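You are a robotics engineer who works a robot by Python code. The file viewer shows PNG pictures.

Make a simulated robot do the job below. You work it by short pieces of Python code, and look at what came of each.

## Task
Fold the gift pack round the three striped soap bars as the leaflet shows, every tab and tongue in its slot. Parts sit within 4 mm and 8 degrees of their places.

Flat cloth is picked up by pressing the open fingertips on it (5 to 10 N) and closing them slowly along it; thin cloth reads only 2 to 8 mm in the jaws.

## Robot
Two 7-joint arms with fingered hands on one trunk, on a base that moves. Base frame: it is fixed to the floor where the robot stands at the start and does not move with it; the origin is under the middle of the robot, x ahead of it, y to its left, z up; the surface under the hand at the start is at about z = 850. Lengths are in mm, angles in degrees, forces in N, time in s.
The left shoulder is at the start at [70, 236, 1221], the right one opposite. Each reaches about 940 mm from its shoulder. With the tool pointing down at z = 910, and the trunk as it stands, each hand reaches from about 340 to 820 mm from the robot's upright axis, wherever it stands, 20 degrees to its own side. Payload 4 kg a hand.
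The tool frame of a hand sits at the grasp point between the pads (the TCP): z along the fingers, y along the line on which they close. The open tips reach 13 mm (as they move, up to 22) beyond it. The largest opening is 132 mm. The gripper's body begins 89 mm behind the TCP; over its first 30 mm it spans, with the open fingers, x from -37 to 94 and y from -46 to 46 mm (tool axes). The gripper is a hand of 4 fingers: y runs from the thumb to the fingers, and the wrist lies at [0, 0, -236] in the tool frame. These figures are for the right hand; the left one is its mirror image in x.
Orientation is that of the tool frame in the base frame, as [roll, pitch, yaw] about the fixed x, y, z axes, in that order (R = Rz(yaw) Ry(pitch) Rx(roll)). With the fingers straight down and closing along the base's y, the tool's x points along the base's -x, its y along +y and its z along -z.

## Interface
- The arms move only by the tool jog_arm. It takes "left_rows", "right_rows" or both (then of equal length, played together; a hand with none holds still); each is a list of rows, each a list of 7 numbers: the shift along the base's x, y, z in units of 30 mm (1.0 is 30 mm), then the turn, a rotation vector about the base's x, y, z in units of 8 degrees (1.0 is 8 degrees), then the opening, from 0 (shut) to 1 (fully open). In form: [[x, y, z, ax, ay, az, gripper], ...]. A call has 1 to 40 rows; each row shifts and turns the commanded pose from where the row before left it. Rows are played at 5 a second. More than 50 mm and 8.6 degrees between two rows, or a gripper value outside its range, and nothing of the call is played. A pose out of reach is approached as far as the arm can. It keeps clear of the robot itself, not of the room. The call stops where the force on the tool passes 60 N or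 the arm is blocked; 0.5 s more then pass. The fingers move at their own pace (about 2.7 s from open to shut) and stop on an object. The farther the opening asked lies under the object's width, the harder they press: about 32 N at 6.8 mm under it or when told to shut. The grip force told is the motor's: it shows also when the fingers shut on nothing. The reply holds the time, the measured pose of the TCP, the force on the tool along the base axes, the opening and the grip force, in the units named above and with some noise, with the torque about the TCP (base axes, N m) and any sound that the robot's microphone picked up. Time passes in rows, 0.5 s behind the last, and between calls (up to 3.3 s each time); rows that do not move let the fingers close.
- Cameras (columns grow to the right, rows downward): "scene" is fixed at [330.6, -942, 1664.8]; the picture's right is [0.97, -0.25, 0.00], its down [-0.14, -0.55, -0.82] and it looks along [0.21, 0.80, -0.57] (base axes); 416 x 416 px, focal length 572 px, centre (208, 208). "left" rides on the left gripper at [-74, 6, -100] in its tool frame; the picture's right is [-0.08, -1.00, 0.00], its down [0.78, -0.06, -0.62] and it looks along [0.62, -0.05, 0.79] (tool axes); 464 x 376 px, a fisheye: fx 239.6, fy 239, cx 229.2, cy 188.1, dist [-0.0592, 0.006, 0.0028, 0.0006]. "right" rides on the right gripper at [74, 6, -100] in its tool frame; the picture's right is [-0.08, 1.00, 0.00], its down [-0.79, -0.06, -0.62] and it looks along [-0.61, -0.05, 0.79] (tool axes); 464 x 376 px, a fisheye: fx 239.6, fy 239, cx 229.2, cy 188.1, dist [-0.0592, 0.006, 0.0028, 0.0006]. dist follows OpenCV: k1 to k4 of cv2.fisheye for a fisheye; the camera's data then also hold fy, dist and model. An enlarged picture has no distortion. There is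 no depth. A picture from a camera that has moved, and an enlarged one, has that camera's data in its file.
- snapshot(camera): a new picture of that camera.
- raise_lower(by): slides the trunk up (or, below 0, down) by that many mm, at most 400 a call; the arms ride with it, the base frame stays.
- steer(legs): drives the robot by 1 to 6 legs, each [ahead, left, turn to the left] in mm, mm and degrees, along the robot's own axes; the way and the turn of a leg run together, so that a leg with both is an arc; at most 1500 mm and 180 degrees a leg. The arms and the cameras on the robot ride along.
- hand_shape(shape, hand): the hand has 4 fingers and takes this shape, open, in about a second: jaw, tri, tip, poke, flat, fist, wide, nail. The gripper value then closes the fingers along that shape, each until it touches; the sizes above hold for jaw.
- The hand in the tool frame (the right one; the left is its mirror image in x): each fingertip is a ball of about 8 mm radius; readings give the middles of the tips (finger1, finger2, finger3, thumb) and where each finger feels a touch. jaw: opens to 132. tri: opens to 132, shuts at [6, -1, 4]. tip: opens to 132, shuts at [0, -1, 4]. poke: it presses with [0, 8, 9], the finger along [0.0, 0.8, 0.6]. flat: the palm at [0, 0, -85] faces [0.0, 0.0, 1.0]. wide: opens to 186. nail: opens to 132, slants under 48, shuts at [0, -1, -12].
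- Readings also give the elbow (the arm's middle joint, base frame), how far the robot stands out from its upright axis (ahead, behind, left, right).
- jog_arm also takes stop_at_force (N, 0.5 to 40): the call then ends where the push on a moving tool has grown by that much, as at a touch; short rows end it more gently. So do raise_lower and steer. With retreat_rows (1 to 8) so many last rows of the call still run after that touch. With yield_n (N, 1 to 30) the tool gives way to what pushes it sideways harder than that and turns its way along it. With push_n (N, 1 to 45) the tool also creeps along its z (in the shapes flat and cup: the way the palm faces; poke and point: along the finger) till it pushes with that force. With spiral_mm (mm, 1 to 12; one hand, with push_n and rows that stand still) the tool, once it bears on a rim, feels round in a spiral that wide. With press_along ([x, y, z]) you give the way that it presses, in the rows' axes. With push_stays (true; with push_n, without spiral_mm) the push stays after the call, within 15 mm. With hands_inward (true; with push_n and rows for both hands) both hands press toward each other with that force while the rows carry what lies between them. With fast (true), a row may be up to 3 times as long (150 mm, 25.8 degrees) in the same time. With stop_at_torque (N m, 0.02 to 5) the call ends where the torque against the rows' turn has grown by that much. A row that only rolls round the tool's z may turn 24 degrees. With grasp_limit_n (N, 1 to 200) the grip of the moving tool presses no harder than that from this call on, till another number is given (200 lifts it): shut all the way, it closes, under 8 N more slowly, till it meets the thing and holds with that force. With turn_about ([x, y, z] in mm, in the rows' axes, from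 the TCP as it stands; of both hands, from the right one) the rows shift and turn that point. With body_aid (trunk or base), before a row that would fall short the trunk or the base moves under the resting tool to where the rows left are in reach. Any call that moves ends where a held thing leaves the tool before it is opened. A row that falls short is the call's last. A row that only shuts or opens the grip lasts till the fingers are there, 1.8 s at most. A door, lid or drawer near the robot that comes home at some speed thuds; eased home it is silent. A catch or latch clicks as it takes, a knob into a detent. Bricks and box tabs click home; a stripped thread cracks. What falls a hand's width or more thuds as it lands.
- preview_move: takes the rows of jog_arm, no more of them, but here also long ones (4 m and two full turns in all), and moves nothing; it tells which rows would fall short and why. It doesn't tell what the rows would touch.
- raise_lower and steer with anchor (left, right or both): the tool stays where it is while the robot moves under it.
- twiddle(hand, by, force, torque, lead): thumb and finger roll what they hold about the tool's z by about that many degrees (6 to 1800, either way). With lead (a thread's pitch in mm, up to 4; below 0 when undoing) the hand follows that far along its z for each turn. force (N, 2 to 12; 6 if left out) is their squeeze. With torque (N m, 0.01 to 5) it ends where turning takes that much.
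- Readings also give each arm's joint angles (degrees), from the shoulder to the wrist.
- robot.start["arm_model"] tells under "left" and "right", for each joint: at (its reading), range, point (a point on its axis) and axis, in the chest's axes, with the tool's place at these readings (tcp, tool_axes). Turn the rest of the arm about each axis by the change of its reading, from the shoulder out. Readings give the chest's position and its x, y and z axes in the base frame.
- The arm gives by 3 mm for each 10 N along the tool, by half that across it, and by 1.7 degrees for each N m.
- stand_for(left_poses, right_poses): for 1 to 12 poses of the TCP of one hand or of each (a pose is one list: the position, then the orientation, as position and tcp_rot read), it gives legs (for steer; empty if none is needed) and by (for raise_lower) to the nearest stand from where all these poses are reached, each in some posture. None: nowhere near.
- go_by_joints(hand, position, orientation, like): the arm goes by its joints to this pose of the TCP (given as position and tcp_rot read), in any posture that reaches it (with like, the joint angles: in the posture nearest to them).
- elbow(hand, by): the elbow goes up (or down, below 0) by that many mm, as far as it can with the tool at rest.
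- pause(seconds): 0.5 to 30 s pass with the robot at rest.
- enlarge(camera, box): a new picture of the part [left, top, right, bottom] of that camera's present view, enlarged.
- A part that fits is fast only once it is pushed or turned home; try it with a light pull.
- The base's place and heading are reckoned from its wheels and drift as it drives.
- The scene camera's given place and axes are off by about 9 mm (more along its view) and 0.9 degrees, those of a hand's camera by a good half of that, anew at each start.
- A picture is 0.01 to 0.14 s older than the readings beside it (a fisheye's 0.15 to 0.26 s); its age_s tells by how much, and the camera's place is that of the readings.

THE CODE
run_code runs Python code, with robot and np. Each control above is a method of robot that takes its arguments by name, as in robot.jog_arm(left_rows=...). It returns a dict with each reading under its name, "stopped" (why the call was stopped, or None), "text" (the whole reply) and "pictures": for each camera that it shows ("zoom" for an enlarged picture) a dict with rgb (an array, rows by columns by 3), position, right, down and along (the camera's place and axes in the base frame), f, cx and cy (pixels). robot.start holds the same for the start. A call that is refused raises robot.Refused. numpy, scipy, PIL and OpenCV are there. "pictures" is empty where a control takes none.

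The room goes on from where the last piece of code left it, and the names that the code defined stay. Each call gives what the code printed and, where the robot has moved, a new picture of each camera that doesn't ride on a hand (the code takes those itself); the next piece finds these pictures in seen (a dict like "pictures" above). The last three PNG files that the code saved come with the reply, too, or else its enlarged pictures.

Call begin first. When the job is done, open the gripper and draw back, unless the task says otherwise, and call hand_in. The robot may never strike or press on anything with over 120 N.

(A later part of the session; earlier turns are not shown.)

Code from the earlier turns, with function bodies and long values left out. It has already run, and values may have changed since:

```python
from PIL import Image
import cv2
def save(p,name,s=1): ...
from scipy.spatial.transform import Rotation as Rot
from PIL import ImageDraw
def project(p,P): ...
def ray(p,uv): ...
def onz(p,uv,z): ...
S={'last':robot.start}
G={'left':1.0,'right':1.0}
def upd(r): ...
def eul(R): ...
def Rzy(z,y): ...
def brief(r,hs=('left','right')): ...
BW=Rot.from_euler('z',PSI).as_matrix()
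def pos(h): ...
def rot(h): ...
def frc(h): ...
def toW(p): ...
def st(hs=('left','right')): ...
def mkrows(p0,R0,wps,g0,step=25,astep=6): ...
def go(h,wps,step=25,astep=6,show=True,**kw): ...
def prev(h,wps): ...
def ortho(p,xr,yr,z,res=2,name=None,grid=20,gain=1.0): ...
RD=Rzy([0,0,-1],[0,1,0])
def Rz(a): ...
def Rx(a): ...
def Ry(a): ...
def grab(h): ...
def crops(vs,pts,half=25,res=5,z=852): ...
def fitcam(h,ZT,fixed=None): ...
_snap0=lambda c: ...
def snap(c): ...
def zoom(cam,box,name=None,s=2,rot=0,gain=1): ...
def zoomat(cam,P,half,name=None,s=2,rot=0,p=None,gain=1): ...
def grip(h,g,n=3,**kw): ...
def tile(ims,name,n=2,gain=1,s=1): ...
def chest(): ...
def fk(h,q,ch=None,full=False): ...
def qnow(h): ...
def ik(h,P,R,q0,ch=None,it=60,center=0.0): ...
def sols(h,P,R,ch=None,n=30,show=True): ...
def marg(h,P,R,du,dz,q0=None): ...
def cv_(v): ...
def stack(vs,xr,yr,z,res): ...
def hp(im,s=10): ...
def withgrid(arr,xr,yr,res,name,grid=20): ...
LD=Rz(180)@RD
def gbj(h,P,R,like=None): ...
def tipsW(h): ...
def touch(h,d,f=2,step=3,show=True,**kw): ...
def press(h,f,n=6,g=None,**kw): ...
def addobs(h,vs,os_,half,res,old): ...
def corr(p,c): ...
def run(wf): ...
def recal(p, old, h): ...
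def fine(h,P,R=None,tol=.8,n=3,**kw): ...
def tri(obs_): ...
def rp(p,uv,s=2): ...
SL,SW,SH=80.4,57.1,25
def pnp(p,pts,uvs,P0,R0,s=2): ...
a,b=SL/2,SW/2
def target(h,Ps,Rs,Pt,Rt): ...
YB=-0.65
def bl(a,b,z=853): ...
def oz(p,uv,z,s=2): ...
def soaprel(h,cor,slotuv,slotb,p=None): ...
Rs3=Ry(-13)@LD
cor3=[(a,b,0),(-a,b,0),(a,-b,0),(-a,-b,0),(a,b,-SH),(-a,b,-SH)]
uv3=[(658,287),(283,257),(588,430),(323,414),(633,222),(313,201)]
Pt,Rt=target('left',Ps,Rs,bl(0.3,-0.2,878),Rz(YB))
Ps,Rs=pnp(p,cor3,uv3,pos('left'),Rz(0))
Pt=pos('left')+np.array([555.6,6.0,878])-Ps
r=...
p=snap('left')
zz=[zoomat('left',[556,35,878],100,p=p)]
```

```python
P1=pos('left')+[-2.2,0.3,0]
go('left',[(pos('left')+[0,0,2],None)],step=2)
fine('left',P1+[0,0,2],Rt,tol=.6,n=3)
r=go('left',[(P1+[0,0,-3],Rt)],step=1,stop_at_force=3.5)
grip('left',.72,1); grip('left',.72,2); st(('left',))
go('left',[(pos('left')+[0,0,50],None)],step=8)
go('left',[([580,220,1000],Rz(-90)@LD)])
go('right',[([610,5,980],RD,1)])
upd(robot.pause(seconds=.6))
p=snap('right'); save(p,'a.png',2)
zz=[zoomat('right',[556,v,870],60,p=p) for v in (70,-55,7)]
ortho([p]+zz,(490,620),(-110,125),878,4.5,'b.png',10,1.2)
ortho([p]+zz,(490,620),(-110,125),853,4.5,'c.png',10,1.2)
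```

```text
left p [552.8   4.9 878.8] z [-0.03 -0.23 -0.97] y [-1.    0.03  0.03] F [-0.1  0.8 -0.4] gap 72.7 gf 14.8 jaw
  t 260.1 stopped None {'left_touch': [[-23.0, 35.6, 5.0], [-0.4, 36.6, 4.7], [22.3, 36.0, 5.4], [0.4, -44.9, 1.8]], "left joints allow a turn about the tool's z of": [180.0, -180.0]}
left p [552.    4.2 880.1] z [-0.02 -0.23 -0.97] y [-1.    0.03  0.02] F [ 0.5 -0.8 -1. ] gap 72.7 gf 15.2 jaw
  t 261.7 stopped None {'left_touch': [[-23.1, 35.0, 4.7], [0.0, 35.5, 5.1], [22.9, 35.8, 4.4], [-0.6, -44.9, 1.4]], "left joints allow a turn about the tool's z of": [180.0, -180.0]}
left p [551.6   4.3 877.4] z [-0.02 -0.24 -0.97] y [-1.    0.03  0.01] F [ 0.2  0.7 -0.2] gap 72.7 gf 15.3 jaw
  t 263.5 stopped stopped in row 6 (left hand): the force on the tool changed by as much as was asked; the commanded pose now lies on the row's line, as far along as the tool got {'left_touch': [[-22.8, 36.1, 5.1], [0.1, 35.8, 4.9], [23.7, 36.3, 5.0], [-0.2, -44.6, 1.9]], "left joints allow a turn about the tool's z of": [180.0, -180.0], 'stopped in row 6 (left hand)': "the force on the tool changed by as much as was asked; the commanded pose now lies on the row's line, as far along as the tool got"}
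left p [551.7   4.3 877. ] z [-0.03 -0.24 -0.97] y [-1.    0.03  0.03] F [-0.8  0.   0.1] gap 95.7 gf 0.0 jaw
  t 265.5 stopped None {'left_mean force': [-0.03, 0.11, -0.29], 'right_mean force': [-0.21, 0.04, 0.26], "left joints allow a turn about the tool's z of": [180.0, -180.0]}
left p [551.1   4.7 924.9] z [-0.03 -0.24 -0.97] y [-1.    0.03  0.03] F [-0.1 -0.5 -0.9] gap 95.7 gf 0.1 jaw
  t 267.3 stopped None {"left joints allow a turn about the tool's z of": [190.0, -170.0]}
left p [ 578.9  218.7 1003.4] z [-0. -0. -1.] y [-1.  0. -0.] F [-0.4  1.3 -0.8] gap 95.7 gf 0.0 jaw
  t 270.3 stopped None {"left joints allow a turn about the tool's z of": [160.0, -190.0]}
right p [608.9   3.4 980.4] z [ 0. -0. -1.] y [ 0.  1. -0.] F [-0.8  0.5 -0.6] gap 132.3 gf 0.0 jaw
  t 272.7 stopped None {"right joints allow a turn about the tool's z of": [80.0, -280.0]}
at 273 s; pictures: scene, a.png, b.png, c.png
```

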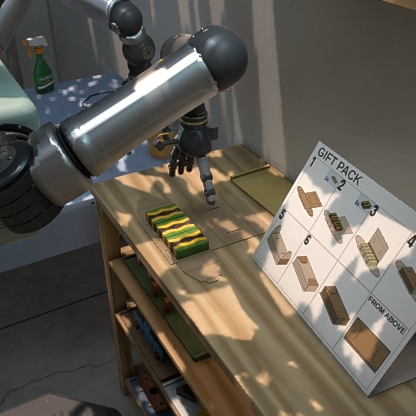

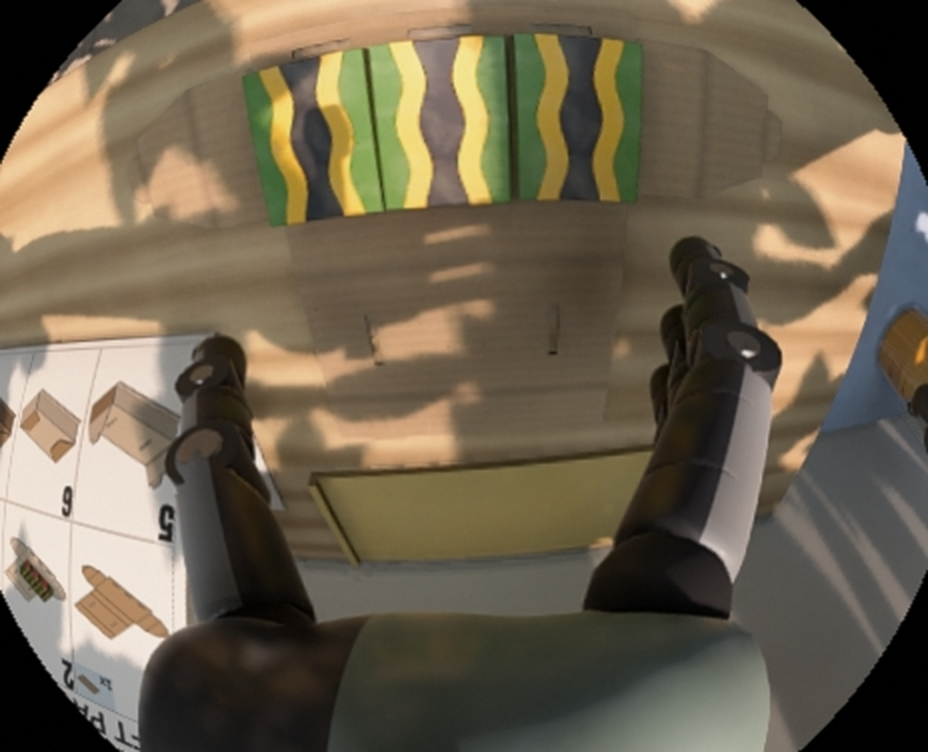

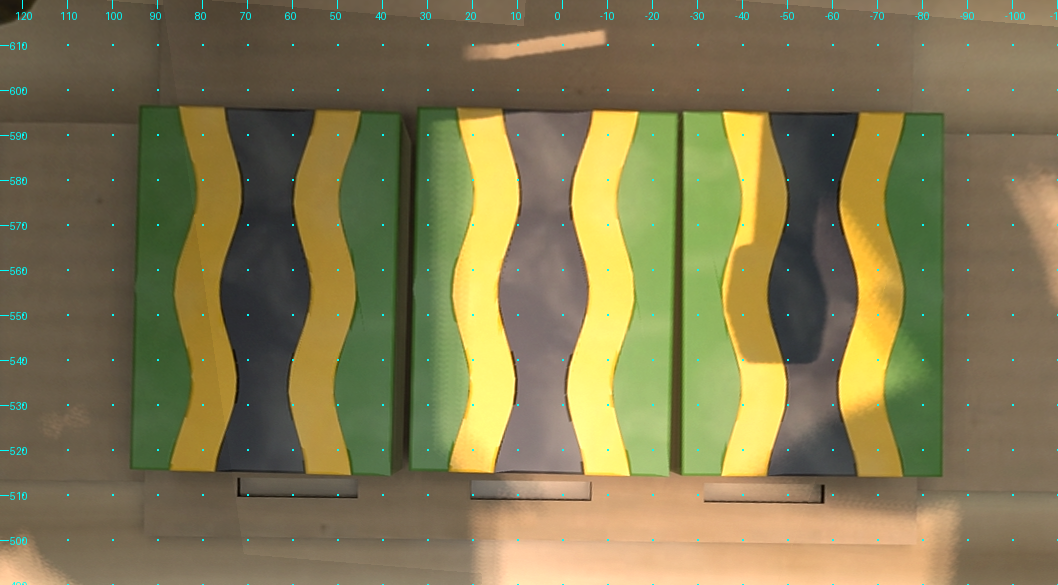

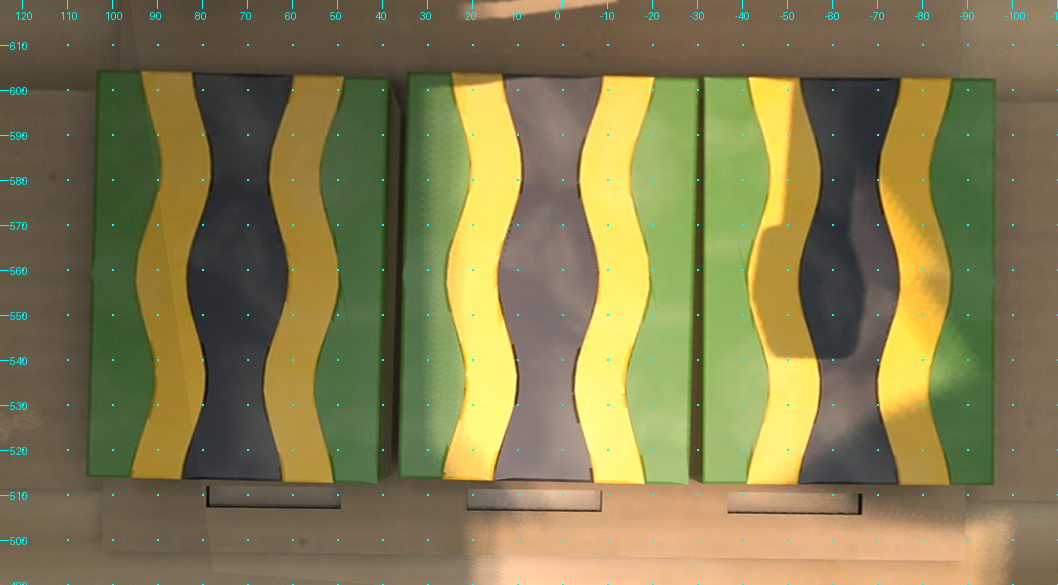

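```python
def tilt_y(R,a):
    # raise the finger side (tool +y) by a degrees
    x=R[:,0]; Ra=Rot.from_rotvec(x*a,degrees=True).as_matrix()@R; Rb=Rot.from_rotvec(-x*a,degrees=True).as_matrix()@R
    return Ra if (Ra[2,1]>Rb[2,1])==(a>0) else Rb
def shape(h,s):
    r=upd(robot.hand_shape(shape=s,hand=h)); G[h]=1.0; return r
shape('left','nail'); grip('left',.35,1); grip('left',.35,3)
RN=tilt_y(LD,15); print(RN)
go('right',[([540,-130,980],RD)])
go('left',[([700,170,960],RN),([748,92,900],RN)])
print(tipsW('left'),qnow('left'))
shape('right','tip')
RH=Ry(-20)@RD
go('right',[([615,-35,930],RH,.6),([622,-30,885],RH,.6)])
grip('right',.6,2); print(tipsW('right'))
save(snap('left'),'a.png',2); pr=snap('right'); save(pr,'b.png',2)
zoomat('right',tipsW('left')[3],35,'c.png',2,180,pr,1.5)
```

```text
[[ 1.   -0.   -0.  ]
 [-0.   -0.97 -0.26]
 [-0.    0.26 -0.97]]
right p [ 541.1 -126.5  978.8] z [ 0.  0. -1.] y [-0.01  1.    0.  ] F [ 0.4 -0.4 -0.9] gap 132.3 gf 0.1 jaw
  t 280.2 stopped None {"right joints allow a turn about the tool's z of": [80.0, -270.0]}
left p [749.9  90.6 899.9] z [-0.01 -0.26 -0.97] y [ 0.   -0.97  0.26] F [-0.2  0.7  0.2] gap 48.0 gf 0.0 nail
  t 285.5 stopped None {"left joints allow a turn about the tool's z of": [250.0, -120.0]}
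[[728.14  -6.04 939.23]
 [750.08  63.31 918.38]
 [774.02  -4.68 936.3 ]
 [749.96 125.79 903.53]] [ 101.4   21.7 -114.8   75.5  -59.7   23.7   58.2]
right p [621.5 -31.2 885.7] z [ 0.34 -0.01 -0.94] y [ 0.01  1.   -0.01] F [-0.  -0.4  0.4] gap 78.8 gf 0.1 tip
  t 288.5 stopped None {"right joints allow a turn about the tool's z of": [70.0, -280.0]}
[[597.42  70.97 887.46]
 [624.08  15.16 880.7 ]
 [640.57  70.52 904.29]
 [621.7  -80.21 883.44]]
at 289 s; pictures: scene, a.png, b.png, c.png
```

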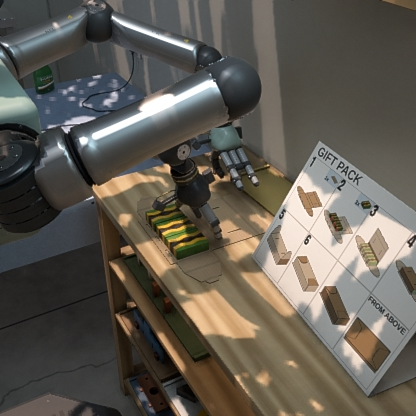

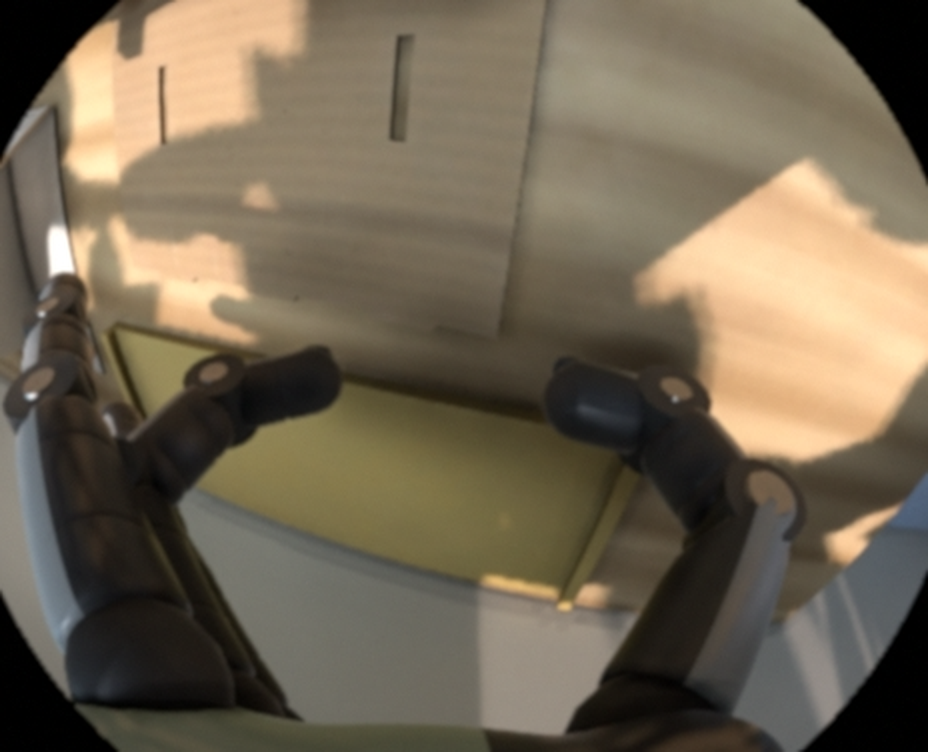

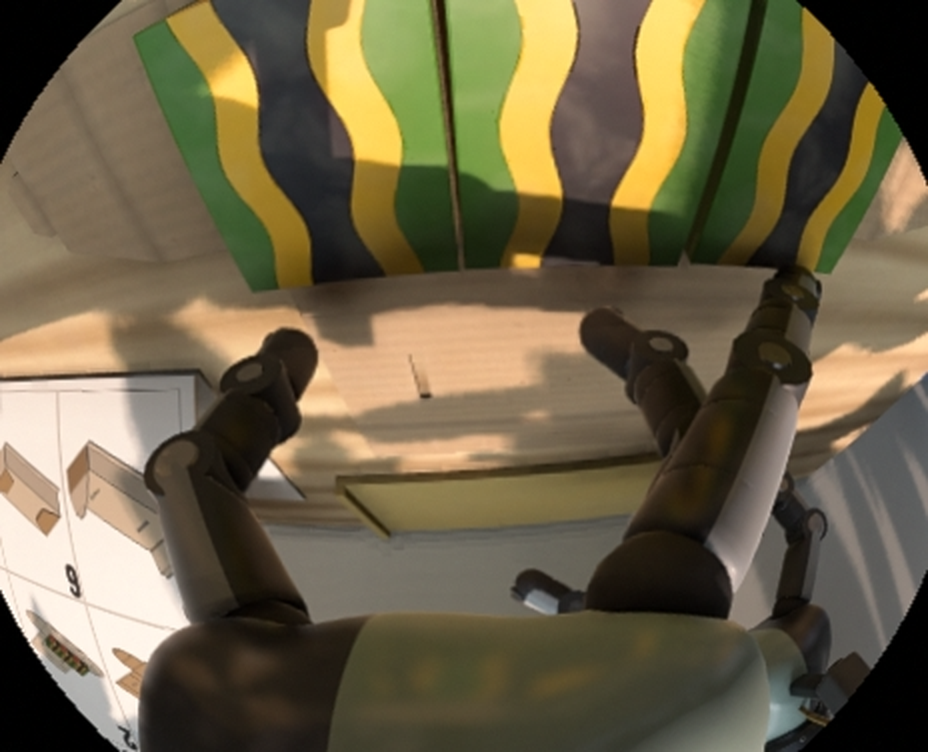

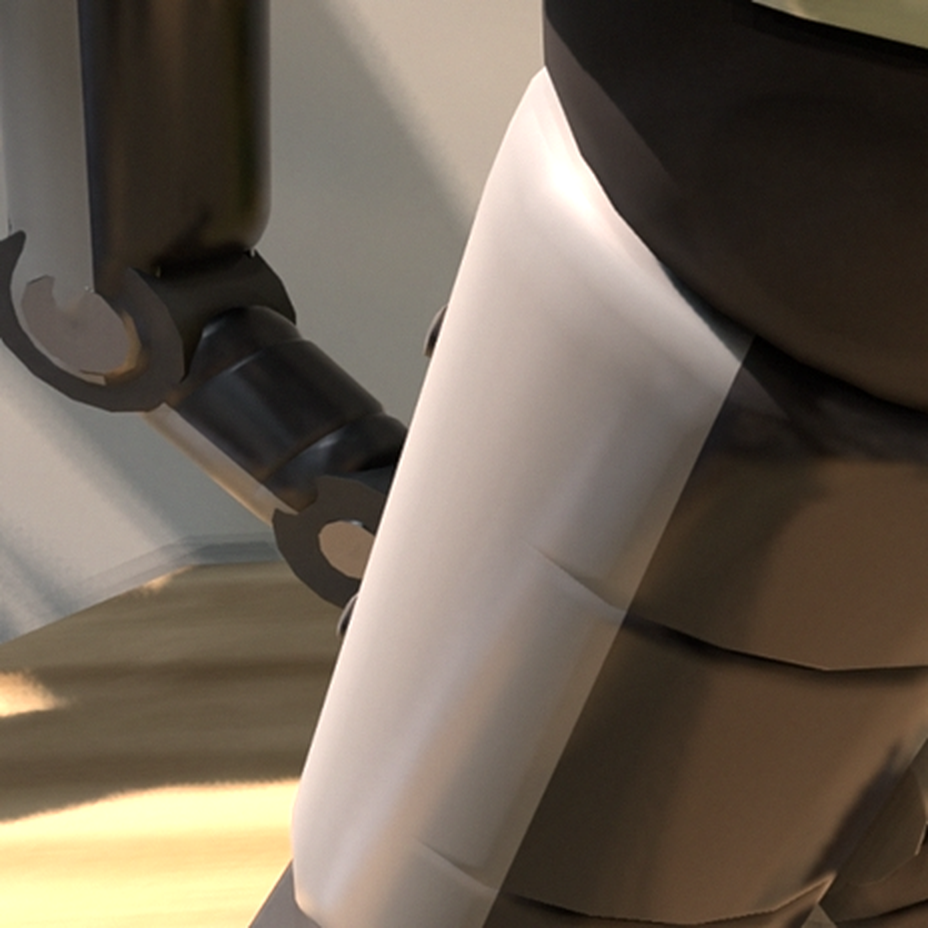

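```python
go('right',[([615,-35,930],RH,1)])
go('right',[([580,-20,930],Rz(40)@Ry(-30)@RD,1)])
upd(robot.pause(seconds=.5))
pr=snap('right'); save(pr,'a.png',2)
zn=zoomat('right',tipsW('left')[3]+[0,8,0],30,'b.png',2,180,pr,1.5)
def side(p,axis,val,r1,zr,res,name,grid=5,gain=1.3):
    # vertical plane view: axis 0 -> plane u=val (horizontal coordinate v, decreasing to the right); axis 1 -> plane v=val (u increasing to the right)
    hs=np.arange(r1[1],r1[0],-1/res) if axis==0 else np.arange(r1[0],r1[1],1/res)
    zs=np.arange(zr[1],zr[0],-1/res); Z,Hh=np.meshgrid(zs,hs,indexing='ij'); C=np.full_like(Z,val)
    P=np.stack([C,Hh,Z] if axis==0 else [Hh,C,Z],-1)
    im=np.zeros(Z.shape+(3,),np.uint8)
    for q in (p if isinstance(p,list) else [p]):
        uv=project(q,P).astype(np.float32); a_=cv2.remap(np.asarray(q['rgb']).astype(np.uint8),uv[...,0],uv[...,1],cv2.INTER_CUBIC,borderMode=cv2.BORDER_REPLICATE)
        H_,W_=q['rgb'].shape[:2]; m=(uv[...,0]>=0)&(uv[...,0]<=W_-1)&(uv[...,1]>=0)&(uv[...,1]<=H_-1); im[m]=a_[m]
    I=Image.fromarray(np.clip(im*float(gain),0,255).astype(np.uint8)); D=ImageDraw.Draw(I)
    px=lambda h:((r1[1]-h) if axis==0 else (h-r1[0]))*res
    for z in range(int(np.ceil(zr[0]/grid))*grid,int(zr[1]),grid):
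        y=(zr[1]-z)*res; D.text((2,y-5),str(z),fill=(0,255,255))
        for h in range(int(np.ceil(r1[0]/grid))*grid,int(r1[1]),grid): D.rectangle([px(h)-.5,y-.5,px(h)+.5,y+.5],fill=(0,255,255))
    for h in range(int(np.ceil(r1[0]/grid))*grid,int(r1[1]),grid): D.text((px(h)-8,2),str(h),fill=(0,255,255))
    if name: I.save(name)
    return I
side([pr,zn],0,750,(105,175),(880,930),12,'c.png',gain=2); print(tipsW('left'))
```

```text
right p [613.4 -36.4 929. ] z [ 0.34  0.   -0.94] y [-0.  1.  0.] F [-0.3  0.1  0. ] gap 109.0 gf 0.0 tip
  t 290.0 stopped None {"right joints allow a turn about the tool's z of": [70.0, -280.0]}
right p [581.9 -19.8 929.5] z [ 0.39  0.32 -0.86] y [-0.64  0.77  0.  ] F [0.1 0.5 0.1] gap 131.4 gf 0.0 tip
  t 291.9 stopped None {"right joints allow a turn about the tool's z of": [120.0, -230.0]}
[[727.3   -5.61 939.93]
 [749.08  63.85 919.29]
 [773.17  -4.17 936.92]
 [748.83 126.38 904.65]]
at 292 s; pictures: scene, a.png, b.png, c.png
```

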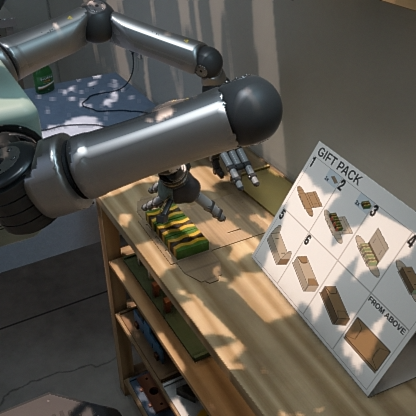

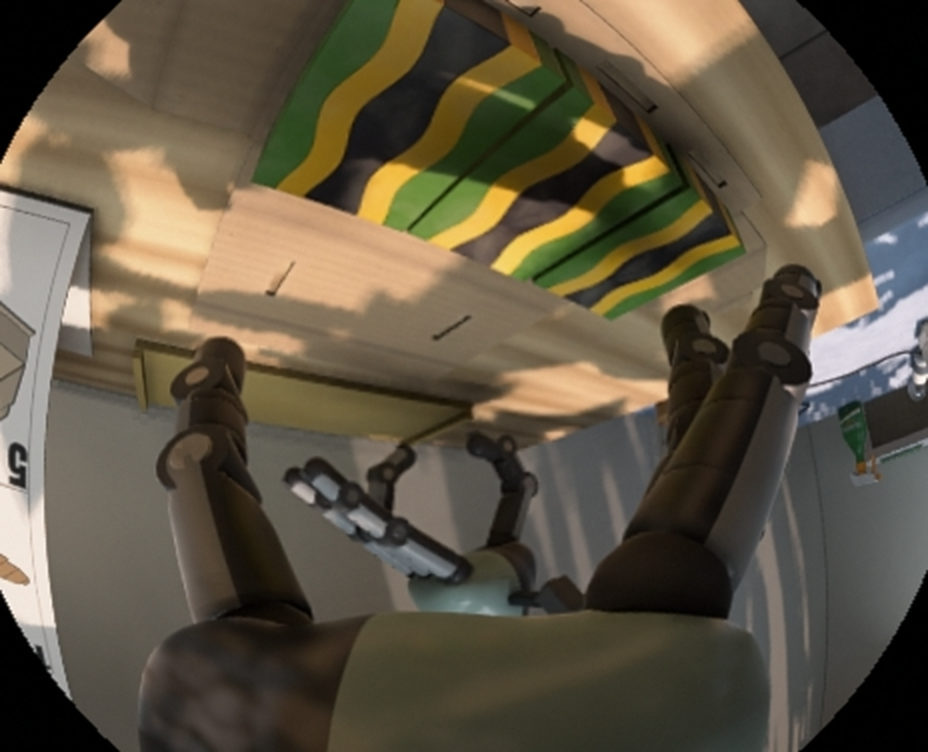

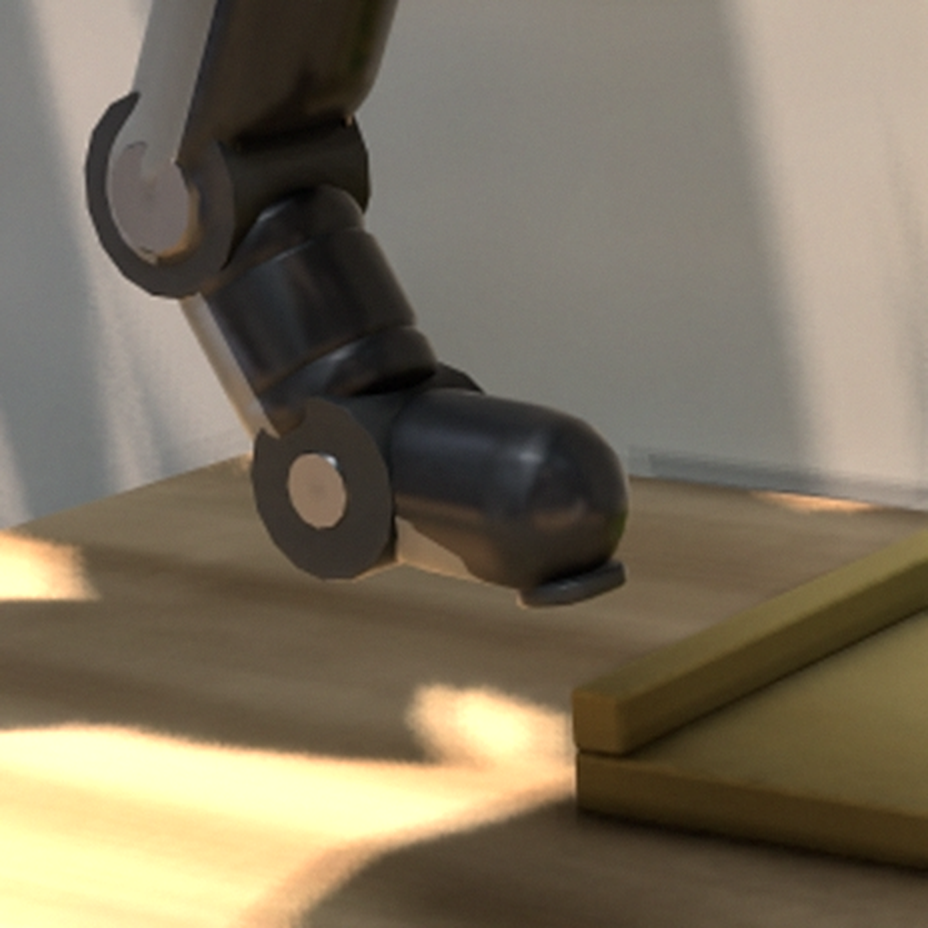

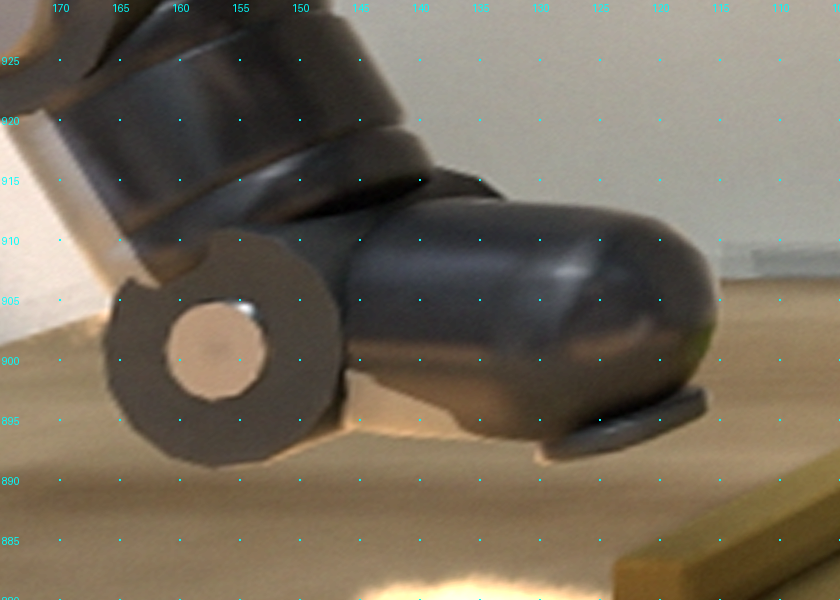

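```python
go('right',[([540,-60,960],Ry(-35)@RD,1)])
LY=Rz(180)@LD
go('left',[([748,92,980],RN)])
go('left',[([750,60,1010],LD)])
go('right',[([600,30,985],Ry(-35)@RD,1)])
outs=[]
for g in (.35,.2,.1):
    grip('left',g,1); grip('left',g,3)
    pr=snap('right'); P=pos('left')
    zn=zoomat('right',P+[0,0,12],48,None,2,180,pr)
    print(pr['position'],P,S['last']['left_finger_gap'],tipsW('left')[[1,3]])
    outs.append(np.asarray(side([pr,zn],0,P[0],(P[1]-60,P[1]+60),(P[2]-5,P[2]+35),10,None,gain=2)))
tile(outs,'a.png',1); save(pr,'b.png',2)
```

```text
right p [541.3 -60.2 962.8] z [ 0.57  0.   -0.82] y [-0.  1.  0.] F [0.2 0.5 0.3] gap 131.4 gf 0.1 tip
  t 294.3 stopped None {"right joints allow a turn about the tool's z of": [30.0, -310.0]}
left p [748.2  93.3 978.5] z [-0.   -0.26 -0.96] y [-0.01 -0.96  0.26] F [-0.9 -0.9 -0.4] gap 48.0 gf 0.1 nail
  t 295.6 stopped None {"left joints allow a turn about the tool's z of": [250.0, -120.0]}
left p [ 748.4   60.2 1009.5] z [-0.   -0.01 -1.  ] y [ 0.   -1.    0.01] F [0.3 0.8 0.2] gap 48.2 gf 0.1 nail
  t 297.5 stopped None {"left joints allow a turn about the tool's z of": [250.0, -110.0]}
right p [596.5  32.3 978.9] z [ 0.57 -0.   -0.82] y [ 0.  1. -0.] F [-0.  -0.5  0. ] gap 131.4 gf 0.1 tip
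  t 298.9 stopped None {"right joints allow a turn about the tool's z of": [50.0, -190.0]}
[ 470.03   39.27 1025.48] [ 748.7    59.86 1009.4 ] 48.2 [[ 748.72   28.82 1020.46]
 [ 748.83   93.03 1021.73]]
[ 470.12   39.25 1025.58] [ 748.7    59.86 1009.4 ] 26.9 [[ 748.43   38.82 1021.31]
 [ 749.23   82.93 1022.48]]
[ 470.15   39.35 1025.58] [ 748.7    59.86 1009.4 ] 12.2 [[ 748.02   46.22 1020.87]
 [ 748.83   76.32 1021.11]]
at 304 s; pictures: scene, a.png, b.png
```

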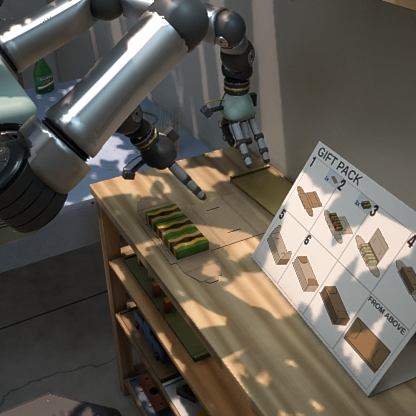

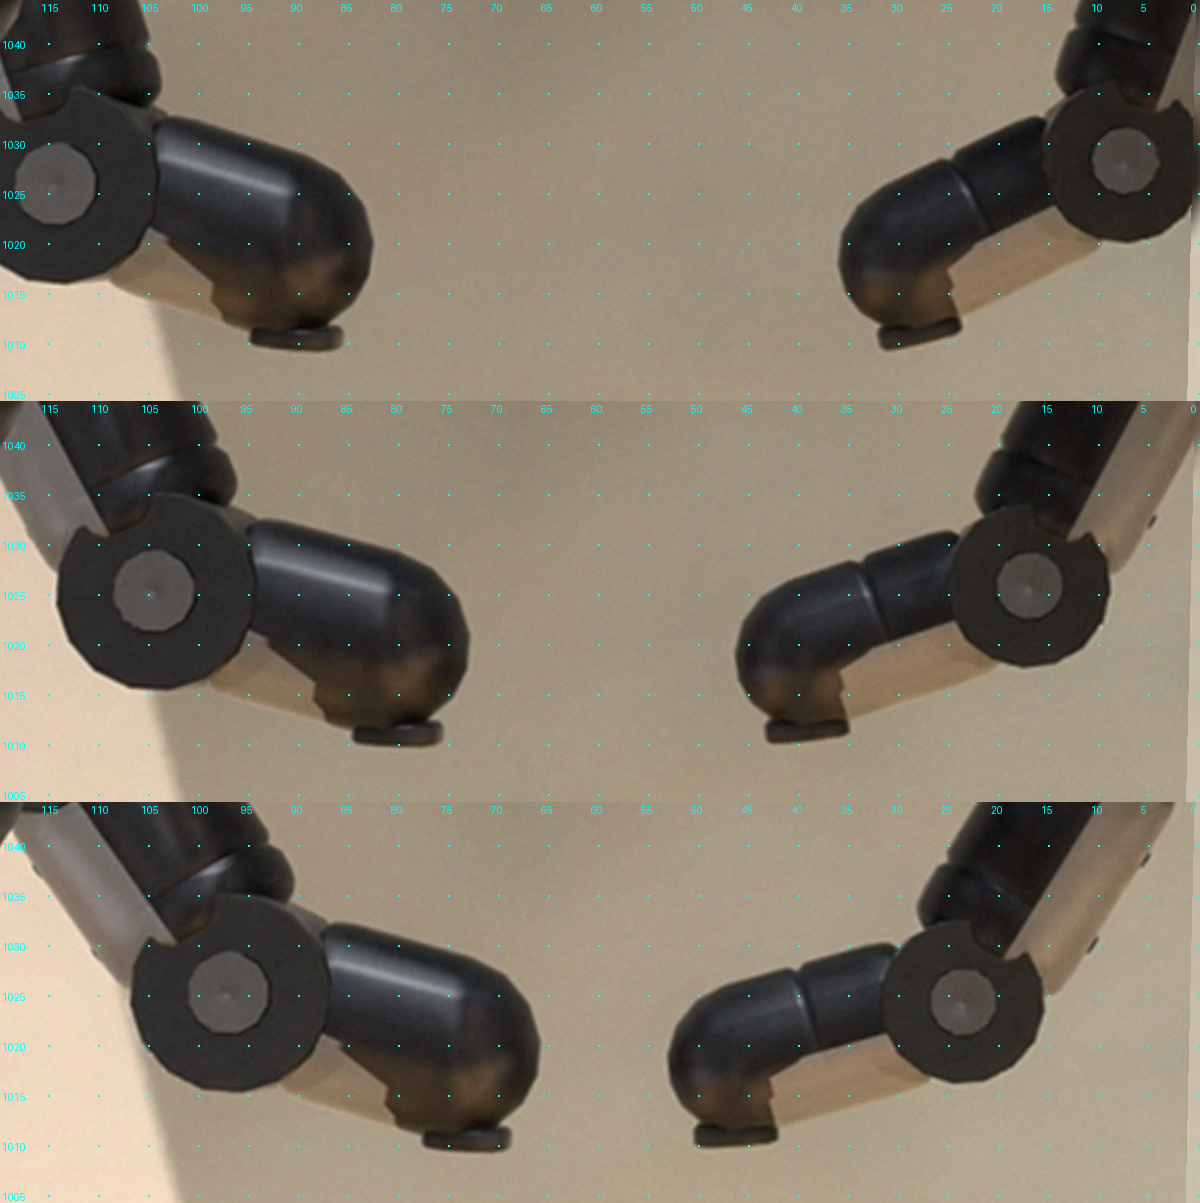

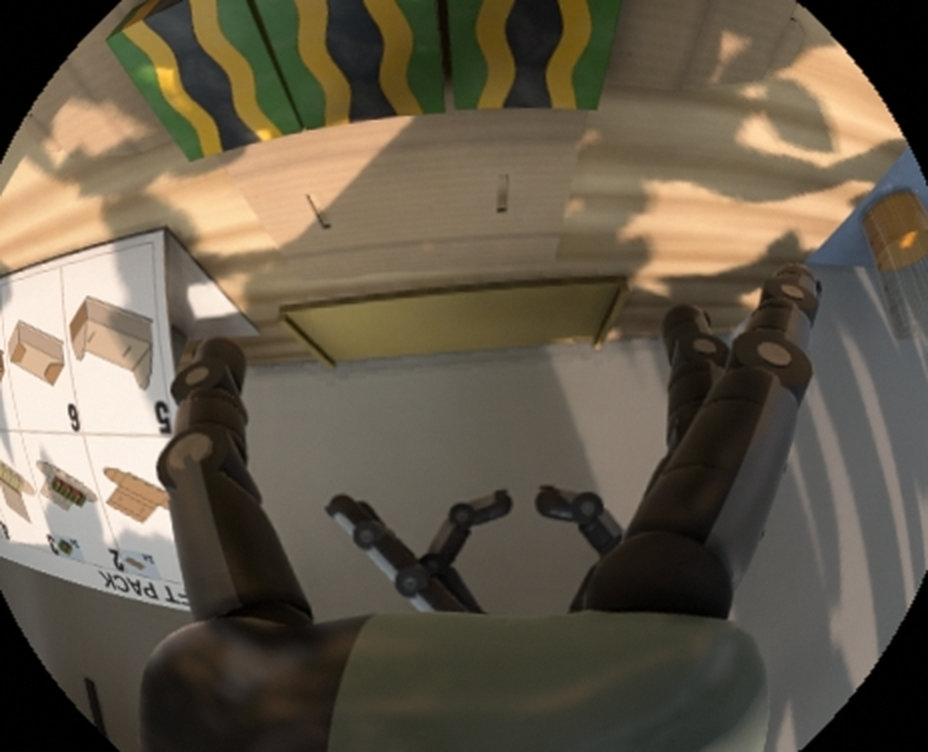

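```python
outs=[]
for g in (.40,.43,.46):
    grip('left',.2,1); grip('left',g,1); grip('left',g,3)
    pr=snap('right'); P=pos('left')
    zn=zoomat('right',P+[0,0,12],58,None,2,180,pr)
    print(P,S['last']['left_finger_gap'],S['last']['left_fingertips'])
    outs.append(np.asarray(side([pr,zn],0,P[0],(P[1]-65,P[1]+70),(P[2]-15,P[2]+30),9,None,gain=2)))
tile(outs,'a.png',1)
```

```text
[ 748.7    59.86 1009.4 ] 51.5 [[-22.9, 100.5, -9.7], [0.3, 33.9, -7.8], [22.7, 101.5, -12.2], [1.0, -35.7, -8.6]]
[ 748.7    59.86 1009.4 ] 55.6 [[-23.3, 97.7, -7.9], [-0.3, 35.9, -5.2], [22.5, 102.1, -11.9], [0.1, -37.3, -5.7]]
[ 748.7    59.86 1009.4 ] 60.5 [[-23.3, 102.0, -12.0], [0.1, 38.8, -1.9], [22.5, 102.1, -11.9], [-0.1, -39.6, -4.2]]
at 314 s; pictures: scene, a.png
```

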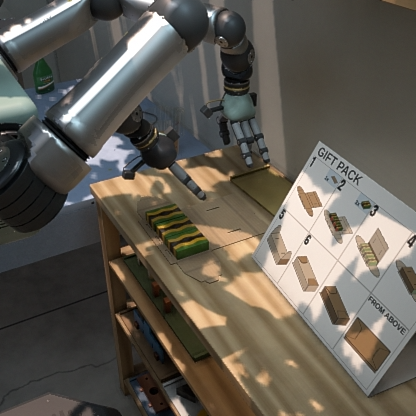

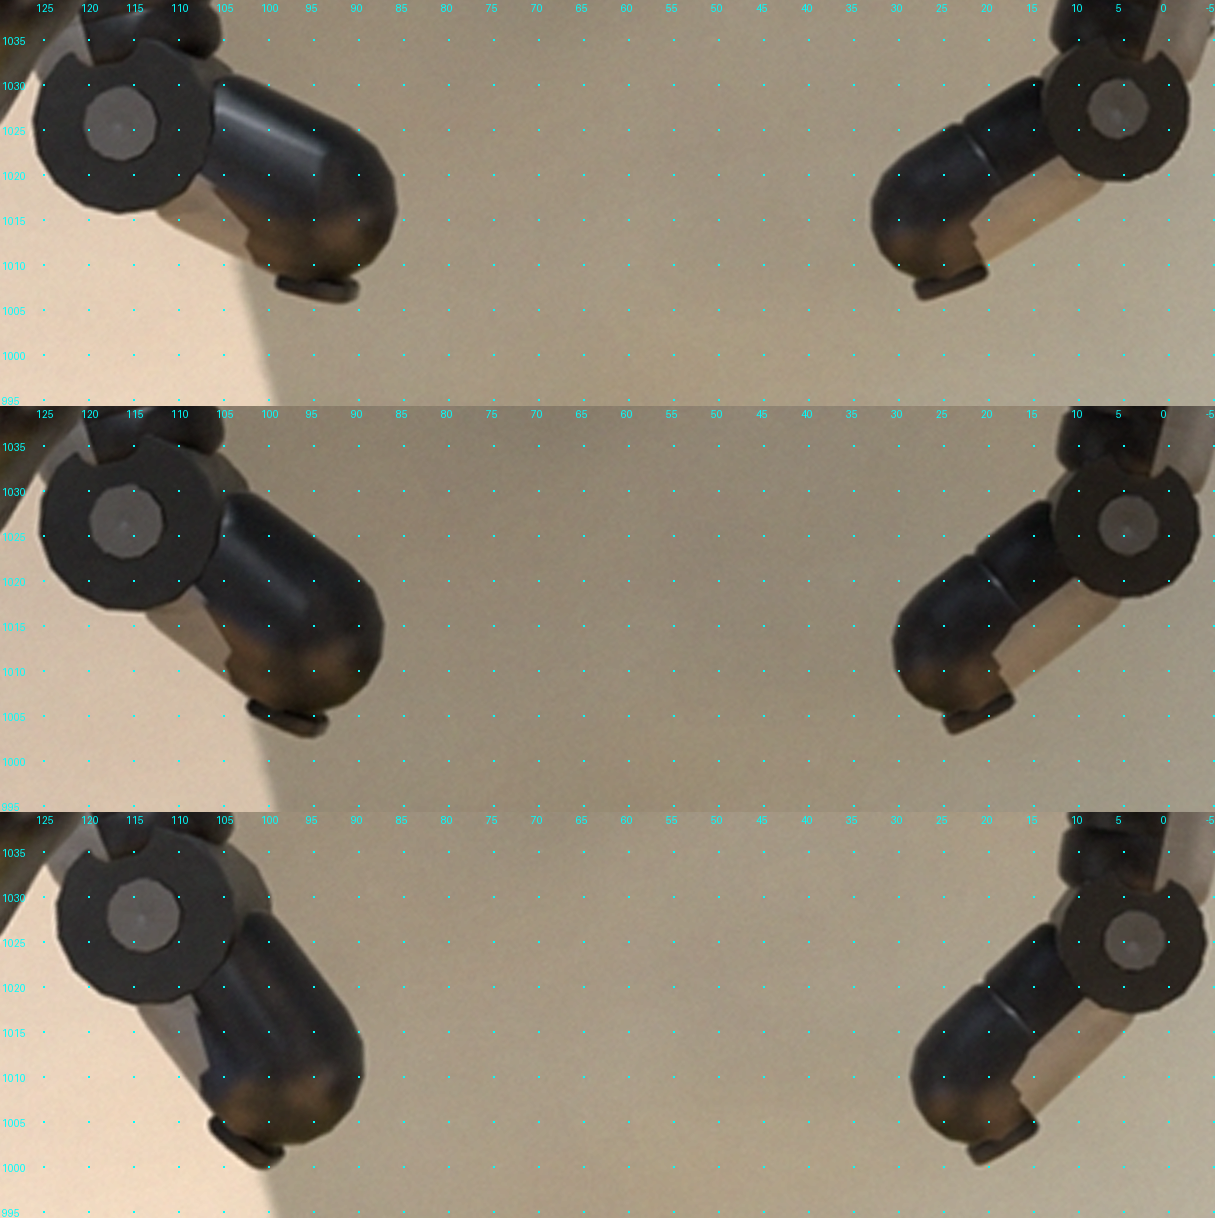

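```python
go('right',[([556,-60,960],RD,1)])
shape('right','jaw')
RH=Rz(90)@RD
go('right',[([555,-130,930],RH,.28),([555,-129,880],RH,.28)]); grip('right',.28,3)
fine('right',np.array([555,-129,874]),RH); print(tipsW('right'))
r=press('right',18,14,push_stays=True); print(tipsW('right'))
grip('left',.2,1); grip('left',.43,1); grip('left',.43,2)
RN=tilt_y(LD,18)
go('left',[([748,75,930],RN),([748,75,880],RN)])
fine('left',np.array([748,74,876]),RN); print(tipsW('left')); st()
save(snap('left'),'a.png',2); save(snap('right'),'b.png',2)
```

```text
right p [557.6 -60.8 965.5] z [-0.  0. -1.] y [-0.  1.  0.] F [ 0.5 -0.5 -0.4] gap 131.4 gf 0.0 tip
  t 316.2 stopped None {"right joints allow a turn about the tool's z of": [80.0, -280.0]}
right p [ 557.1 -131.9  881.8] z [ 0. -0. -1.] y [-1.    0.01 -0.  ] F [0.3 0.3 0.3] gap 37.7 gf 0.1 jaw
  t 321.4 stopped None {"right joints allow a turn about the tool's z of": [170.0, -170.0]}
right p [ 555.  -128.7  875.8] z [-0.   -0.01 -1.  ] y [-1.    0.01  0.  ] F [0.7 0.3 0.2] gap 37.7 gf 0.0 jaw
  t 323.9 stopped None {"right joints allow a turn about the tool's z of": [170.0, -170.0]}
[[ 529.25 -151.93  870.55]
 [ 528.98 -128.73  870.99]
 [ 528.79 -106.23  870.54]
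 [ 582.69 -128.59  873.5 ]]
right p [ 555.6 -128.8  868.2] z [-0.   -0.01 -1.  ] y [-1.    0.01  0.  ] F [-0.2 -0.5 17.6] gap 36.8 gf 0.0 jaw
  t 327.2 stopped None {'left_mean force': [-0.04, -0.05, 0.01], 'right_mean force': [-1.35, -1.43, 16.2], 'right_still pressing with': 18, 'right_touch': [[21.7, 26.4, 15.0], [-1.1, 26.0, 15.5], [-23.9, 26.4, 14.4], [-0.5, -32.3, 14.8]], "right joints allow a turn about the tool's z of": [180.0, -170.0]}
[[ 528.37 -151.57  864.07]
 [ 529.59 -128.78  863.35]
 [ 529.41 -106.28  862.93]
 [ 584.19 -128.66  863.95]]
left p [747.9  78.2 878.6] z [-0.01 -0.31 -0.95] y [ 0.   -0.95  0.31] F [-0.2 -0.1 -0.7] gap 56.1 gf 0.1 nail
  t 332.8 stopped None {'right_still pressing with': 18, 'right_touch': [[23.2, 25.2, 13.9], None, [-23.8, 26.6, 14.3], [0.2, -30.8, 14.8]], "left joints allow a turn about the tool's z of": [250.0, -130.0]}
left p [747.8  74.6 876.5] z [-0.01 -0.31 -0.95] y [ 0.   -0.95  0.31] F [ 0.5 -0.3 -0.4] gap 56.1 gf 0.0 nail
  t 334.8 stopped None {'right_still pressing with': 18, 'right_touch': [None, None, [-24.1, 26.8, 15.5], [-0.6, -30.8, 14.9]], "left joints allow a turn about the tool's z of": [250.0, -130.0]}
[[724.67 -17.68 916.69]
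 [747.4   41.76 892.3 ]
 [770.58 -18.97 918.88]
 [748.16 113.84 871.78]]
left p [747.8  74.6 876.5] z [-0.01 -0.31 -0.95] y [ 0.   -0.95  0.31] F [ 0.5 -0.3 -0.4] gap 56.1 gf 0.0 nail
right p [ 555.3 -128.6  868.2] z [-0. -0. -1.] y [-1.  0.  0.] F [-2.6 -2.6 18.7] gap 36.0 gf 0.0 jaw
  t 334.8 stopped None {'right_still pressing with': 18, 'right_touch': [None, None, [-24.1, 26.8, 15.5], [-0.6, -30.8, 14.9]], "left joints allow a turn about the tool's z of": [250.0, -130.0]}
at 335 s; pictures: scene, a.png, b.png
```

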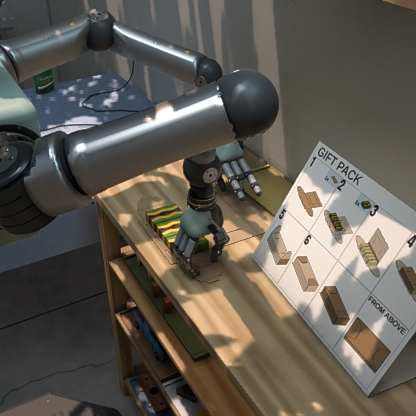

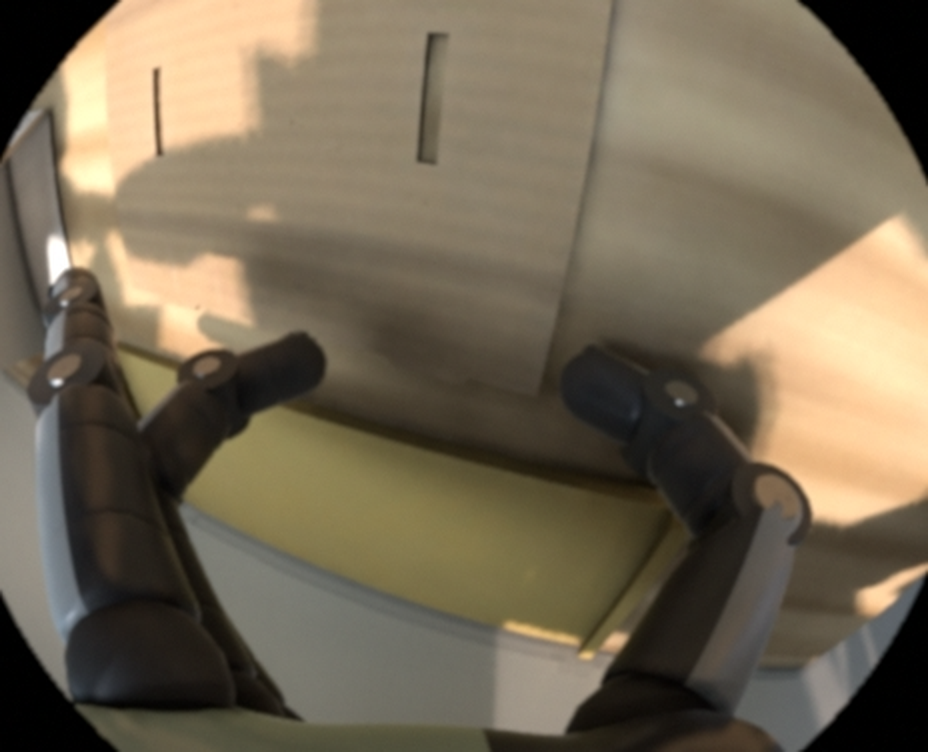

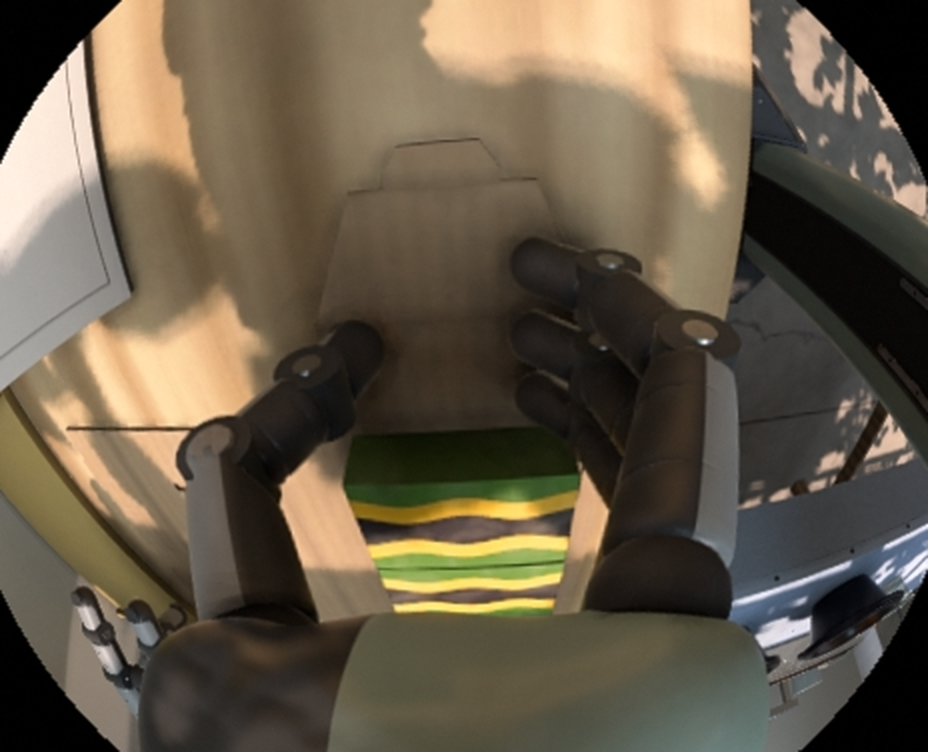

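```python
def mf(h,t=.8):
    r=upd(robot.pause(seconds=t)); F=BW.T@np.array(r[h+'_mean force']); print(h,'p',pos(h).round(1),'meanF',F.round(2),'touch',r.get(h+'_touch'),'gap',r[h+'_finger_gap']); return F
mf('left')
r=go('left',[([748,73,864],RN)],step=1,stop_at_force=2); mf('left'); print(tipsW('left')[3])
```

```text
left p [747.8  74.7 876.3] meanF [-0.44  0.23  0.24] touch None gap 56.1
left p [748.8  72.8 865.1] z [ 0.   -0.31 -0.95] y [ 0.   -0.95  0.31] F [-0.3 -0.5  0.4] gap 56.4 gf 0.0 nail
  t 338.8 stopped stopped in row 13 (left hand): the force on the tool changed by as much as was asked; the commanded pose now lies on the row's line, as far along as the tool got {'left_touch': [None, None, None, [-1.5, -34.6, 4.1]], 'right_still pressing with': 18, 'right_touch': [[21.1, 25.7, 13.9], [-1.8, 25.0, 13.8], [-25.5, 26.1, 13.9], [-1.8, -30.8, 14.3]], "left joints allow a turn about the tool's z of": [250.0, -130.0], 'stopped in row 13 (left hand)': "the force on the tool changed by as much as was asked; the commanded pose now lies on the row's line, as far along as the tool got"}
left p [748.8  72.8 865.6] meanF [-0.16 -0.74  2.16] touch [None, None, None, [-2.0, -36.1, 5.0]] gap 56.4
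[748.8  110.73 860.98]
at 340 s; pictures: scene
```

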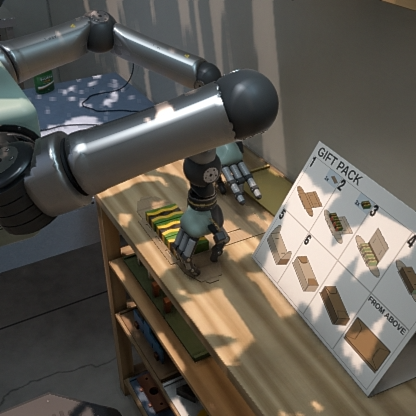

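```python
def rel(h,d,n=1,rv=(0,0,0),hold=0,**kw):
    row=[float(a) for a in list(BW@np.array(d,float)/n/30)+list(BW@np.array(rv,float)/n/8)+[G[h]]]
    return upd(robot.jog_arm(**{h+'_rows':[row]*n+[[0,0,0,0,0,0,G[h]]]*hold},**kw))
for i in range(6):
    r=rel('left',[0,-2,0],2); F=mf('left',.6)
    if F[1]>3.5: break
pl=snap('left'); zoomat('left',[748,98,852],45,'a.png',2,0,pl,1.5)
```

```text
left p [748.7  71.7 866.3] meanF [-0.94  1.62  4.73] touch [None, None, None, [-0.5, -37.1, 5.3]] gap 57.0
left p [748.6  68.9 864.5] meanF [-0.13  0.41  1.51] touch [None, None, None, [-2.1, -36.1, 4.2]] gap 56.9
left p [749.2  67.1 864.4] meanF [-0.04  0.87  2.56] touch [None, None, None, [-1.9, -35.6, 4.0]] gap 56.8
left p [748.9  65.7 865.6] meanF [-0.28  1.84  4.22] touch [None, None, None, [-1.5, -35.8, 5.1]] gap 56.4
left p [748.8  64.6 866.4] meanF [-1.18  2.64  2.9 ] touch [None, None, None, [-1.1, -35.7, 3.2]] gap 56.9
left p [749.6  64.9 865. ] meanF [-1.03  4.25  3.8 ] touch [None, None, None, [0.1, -36.5, 2.1]] gap 56.5
at 348 s; pictures: scene, a.png
```

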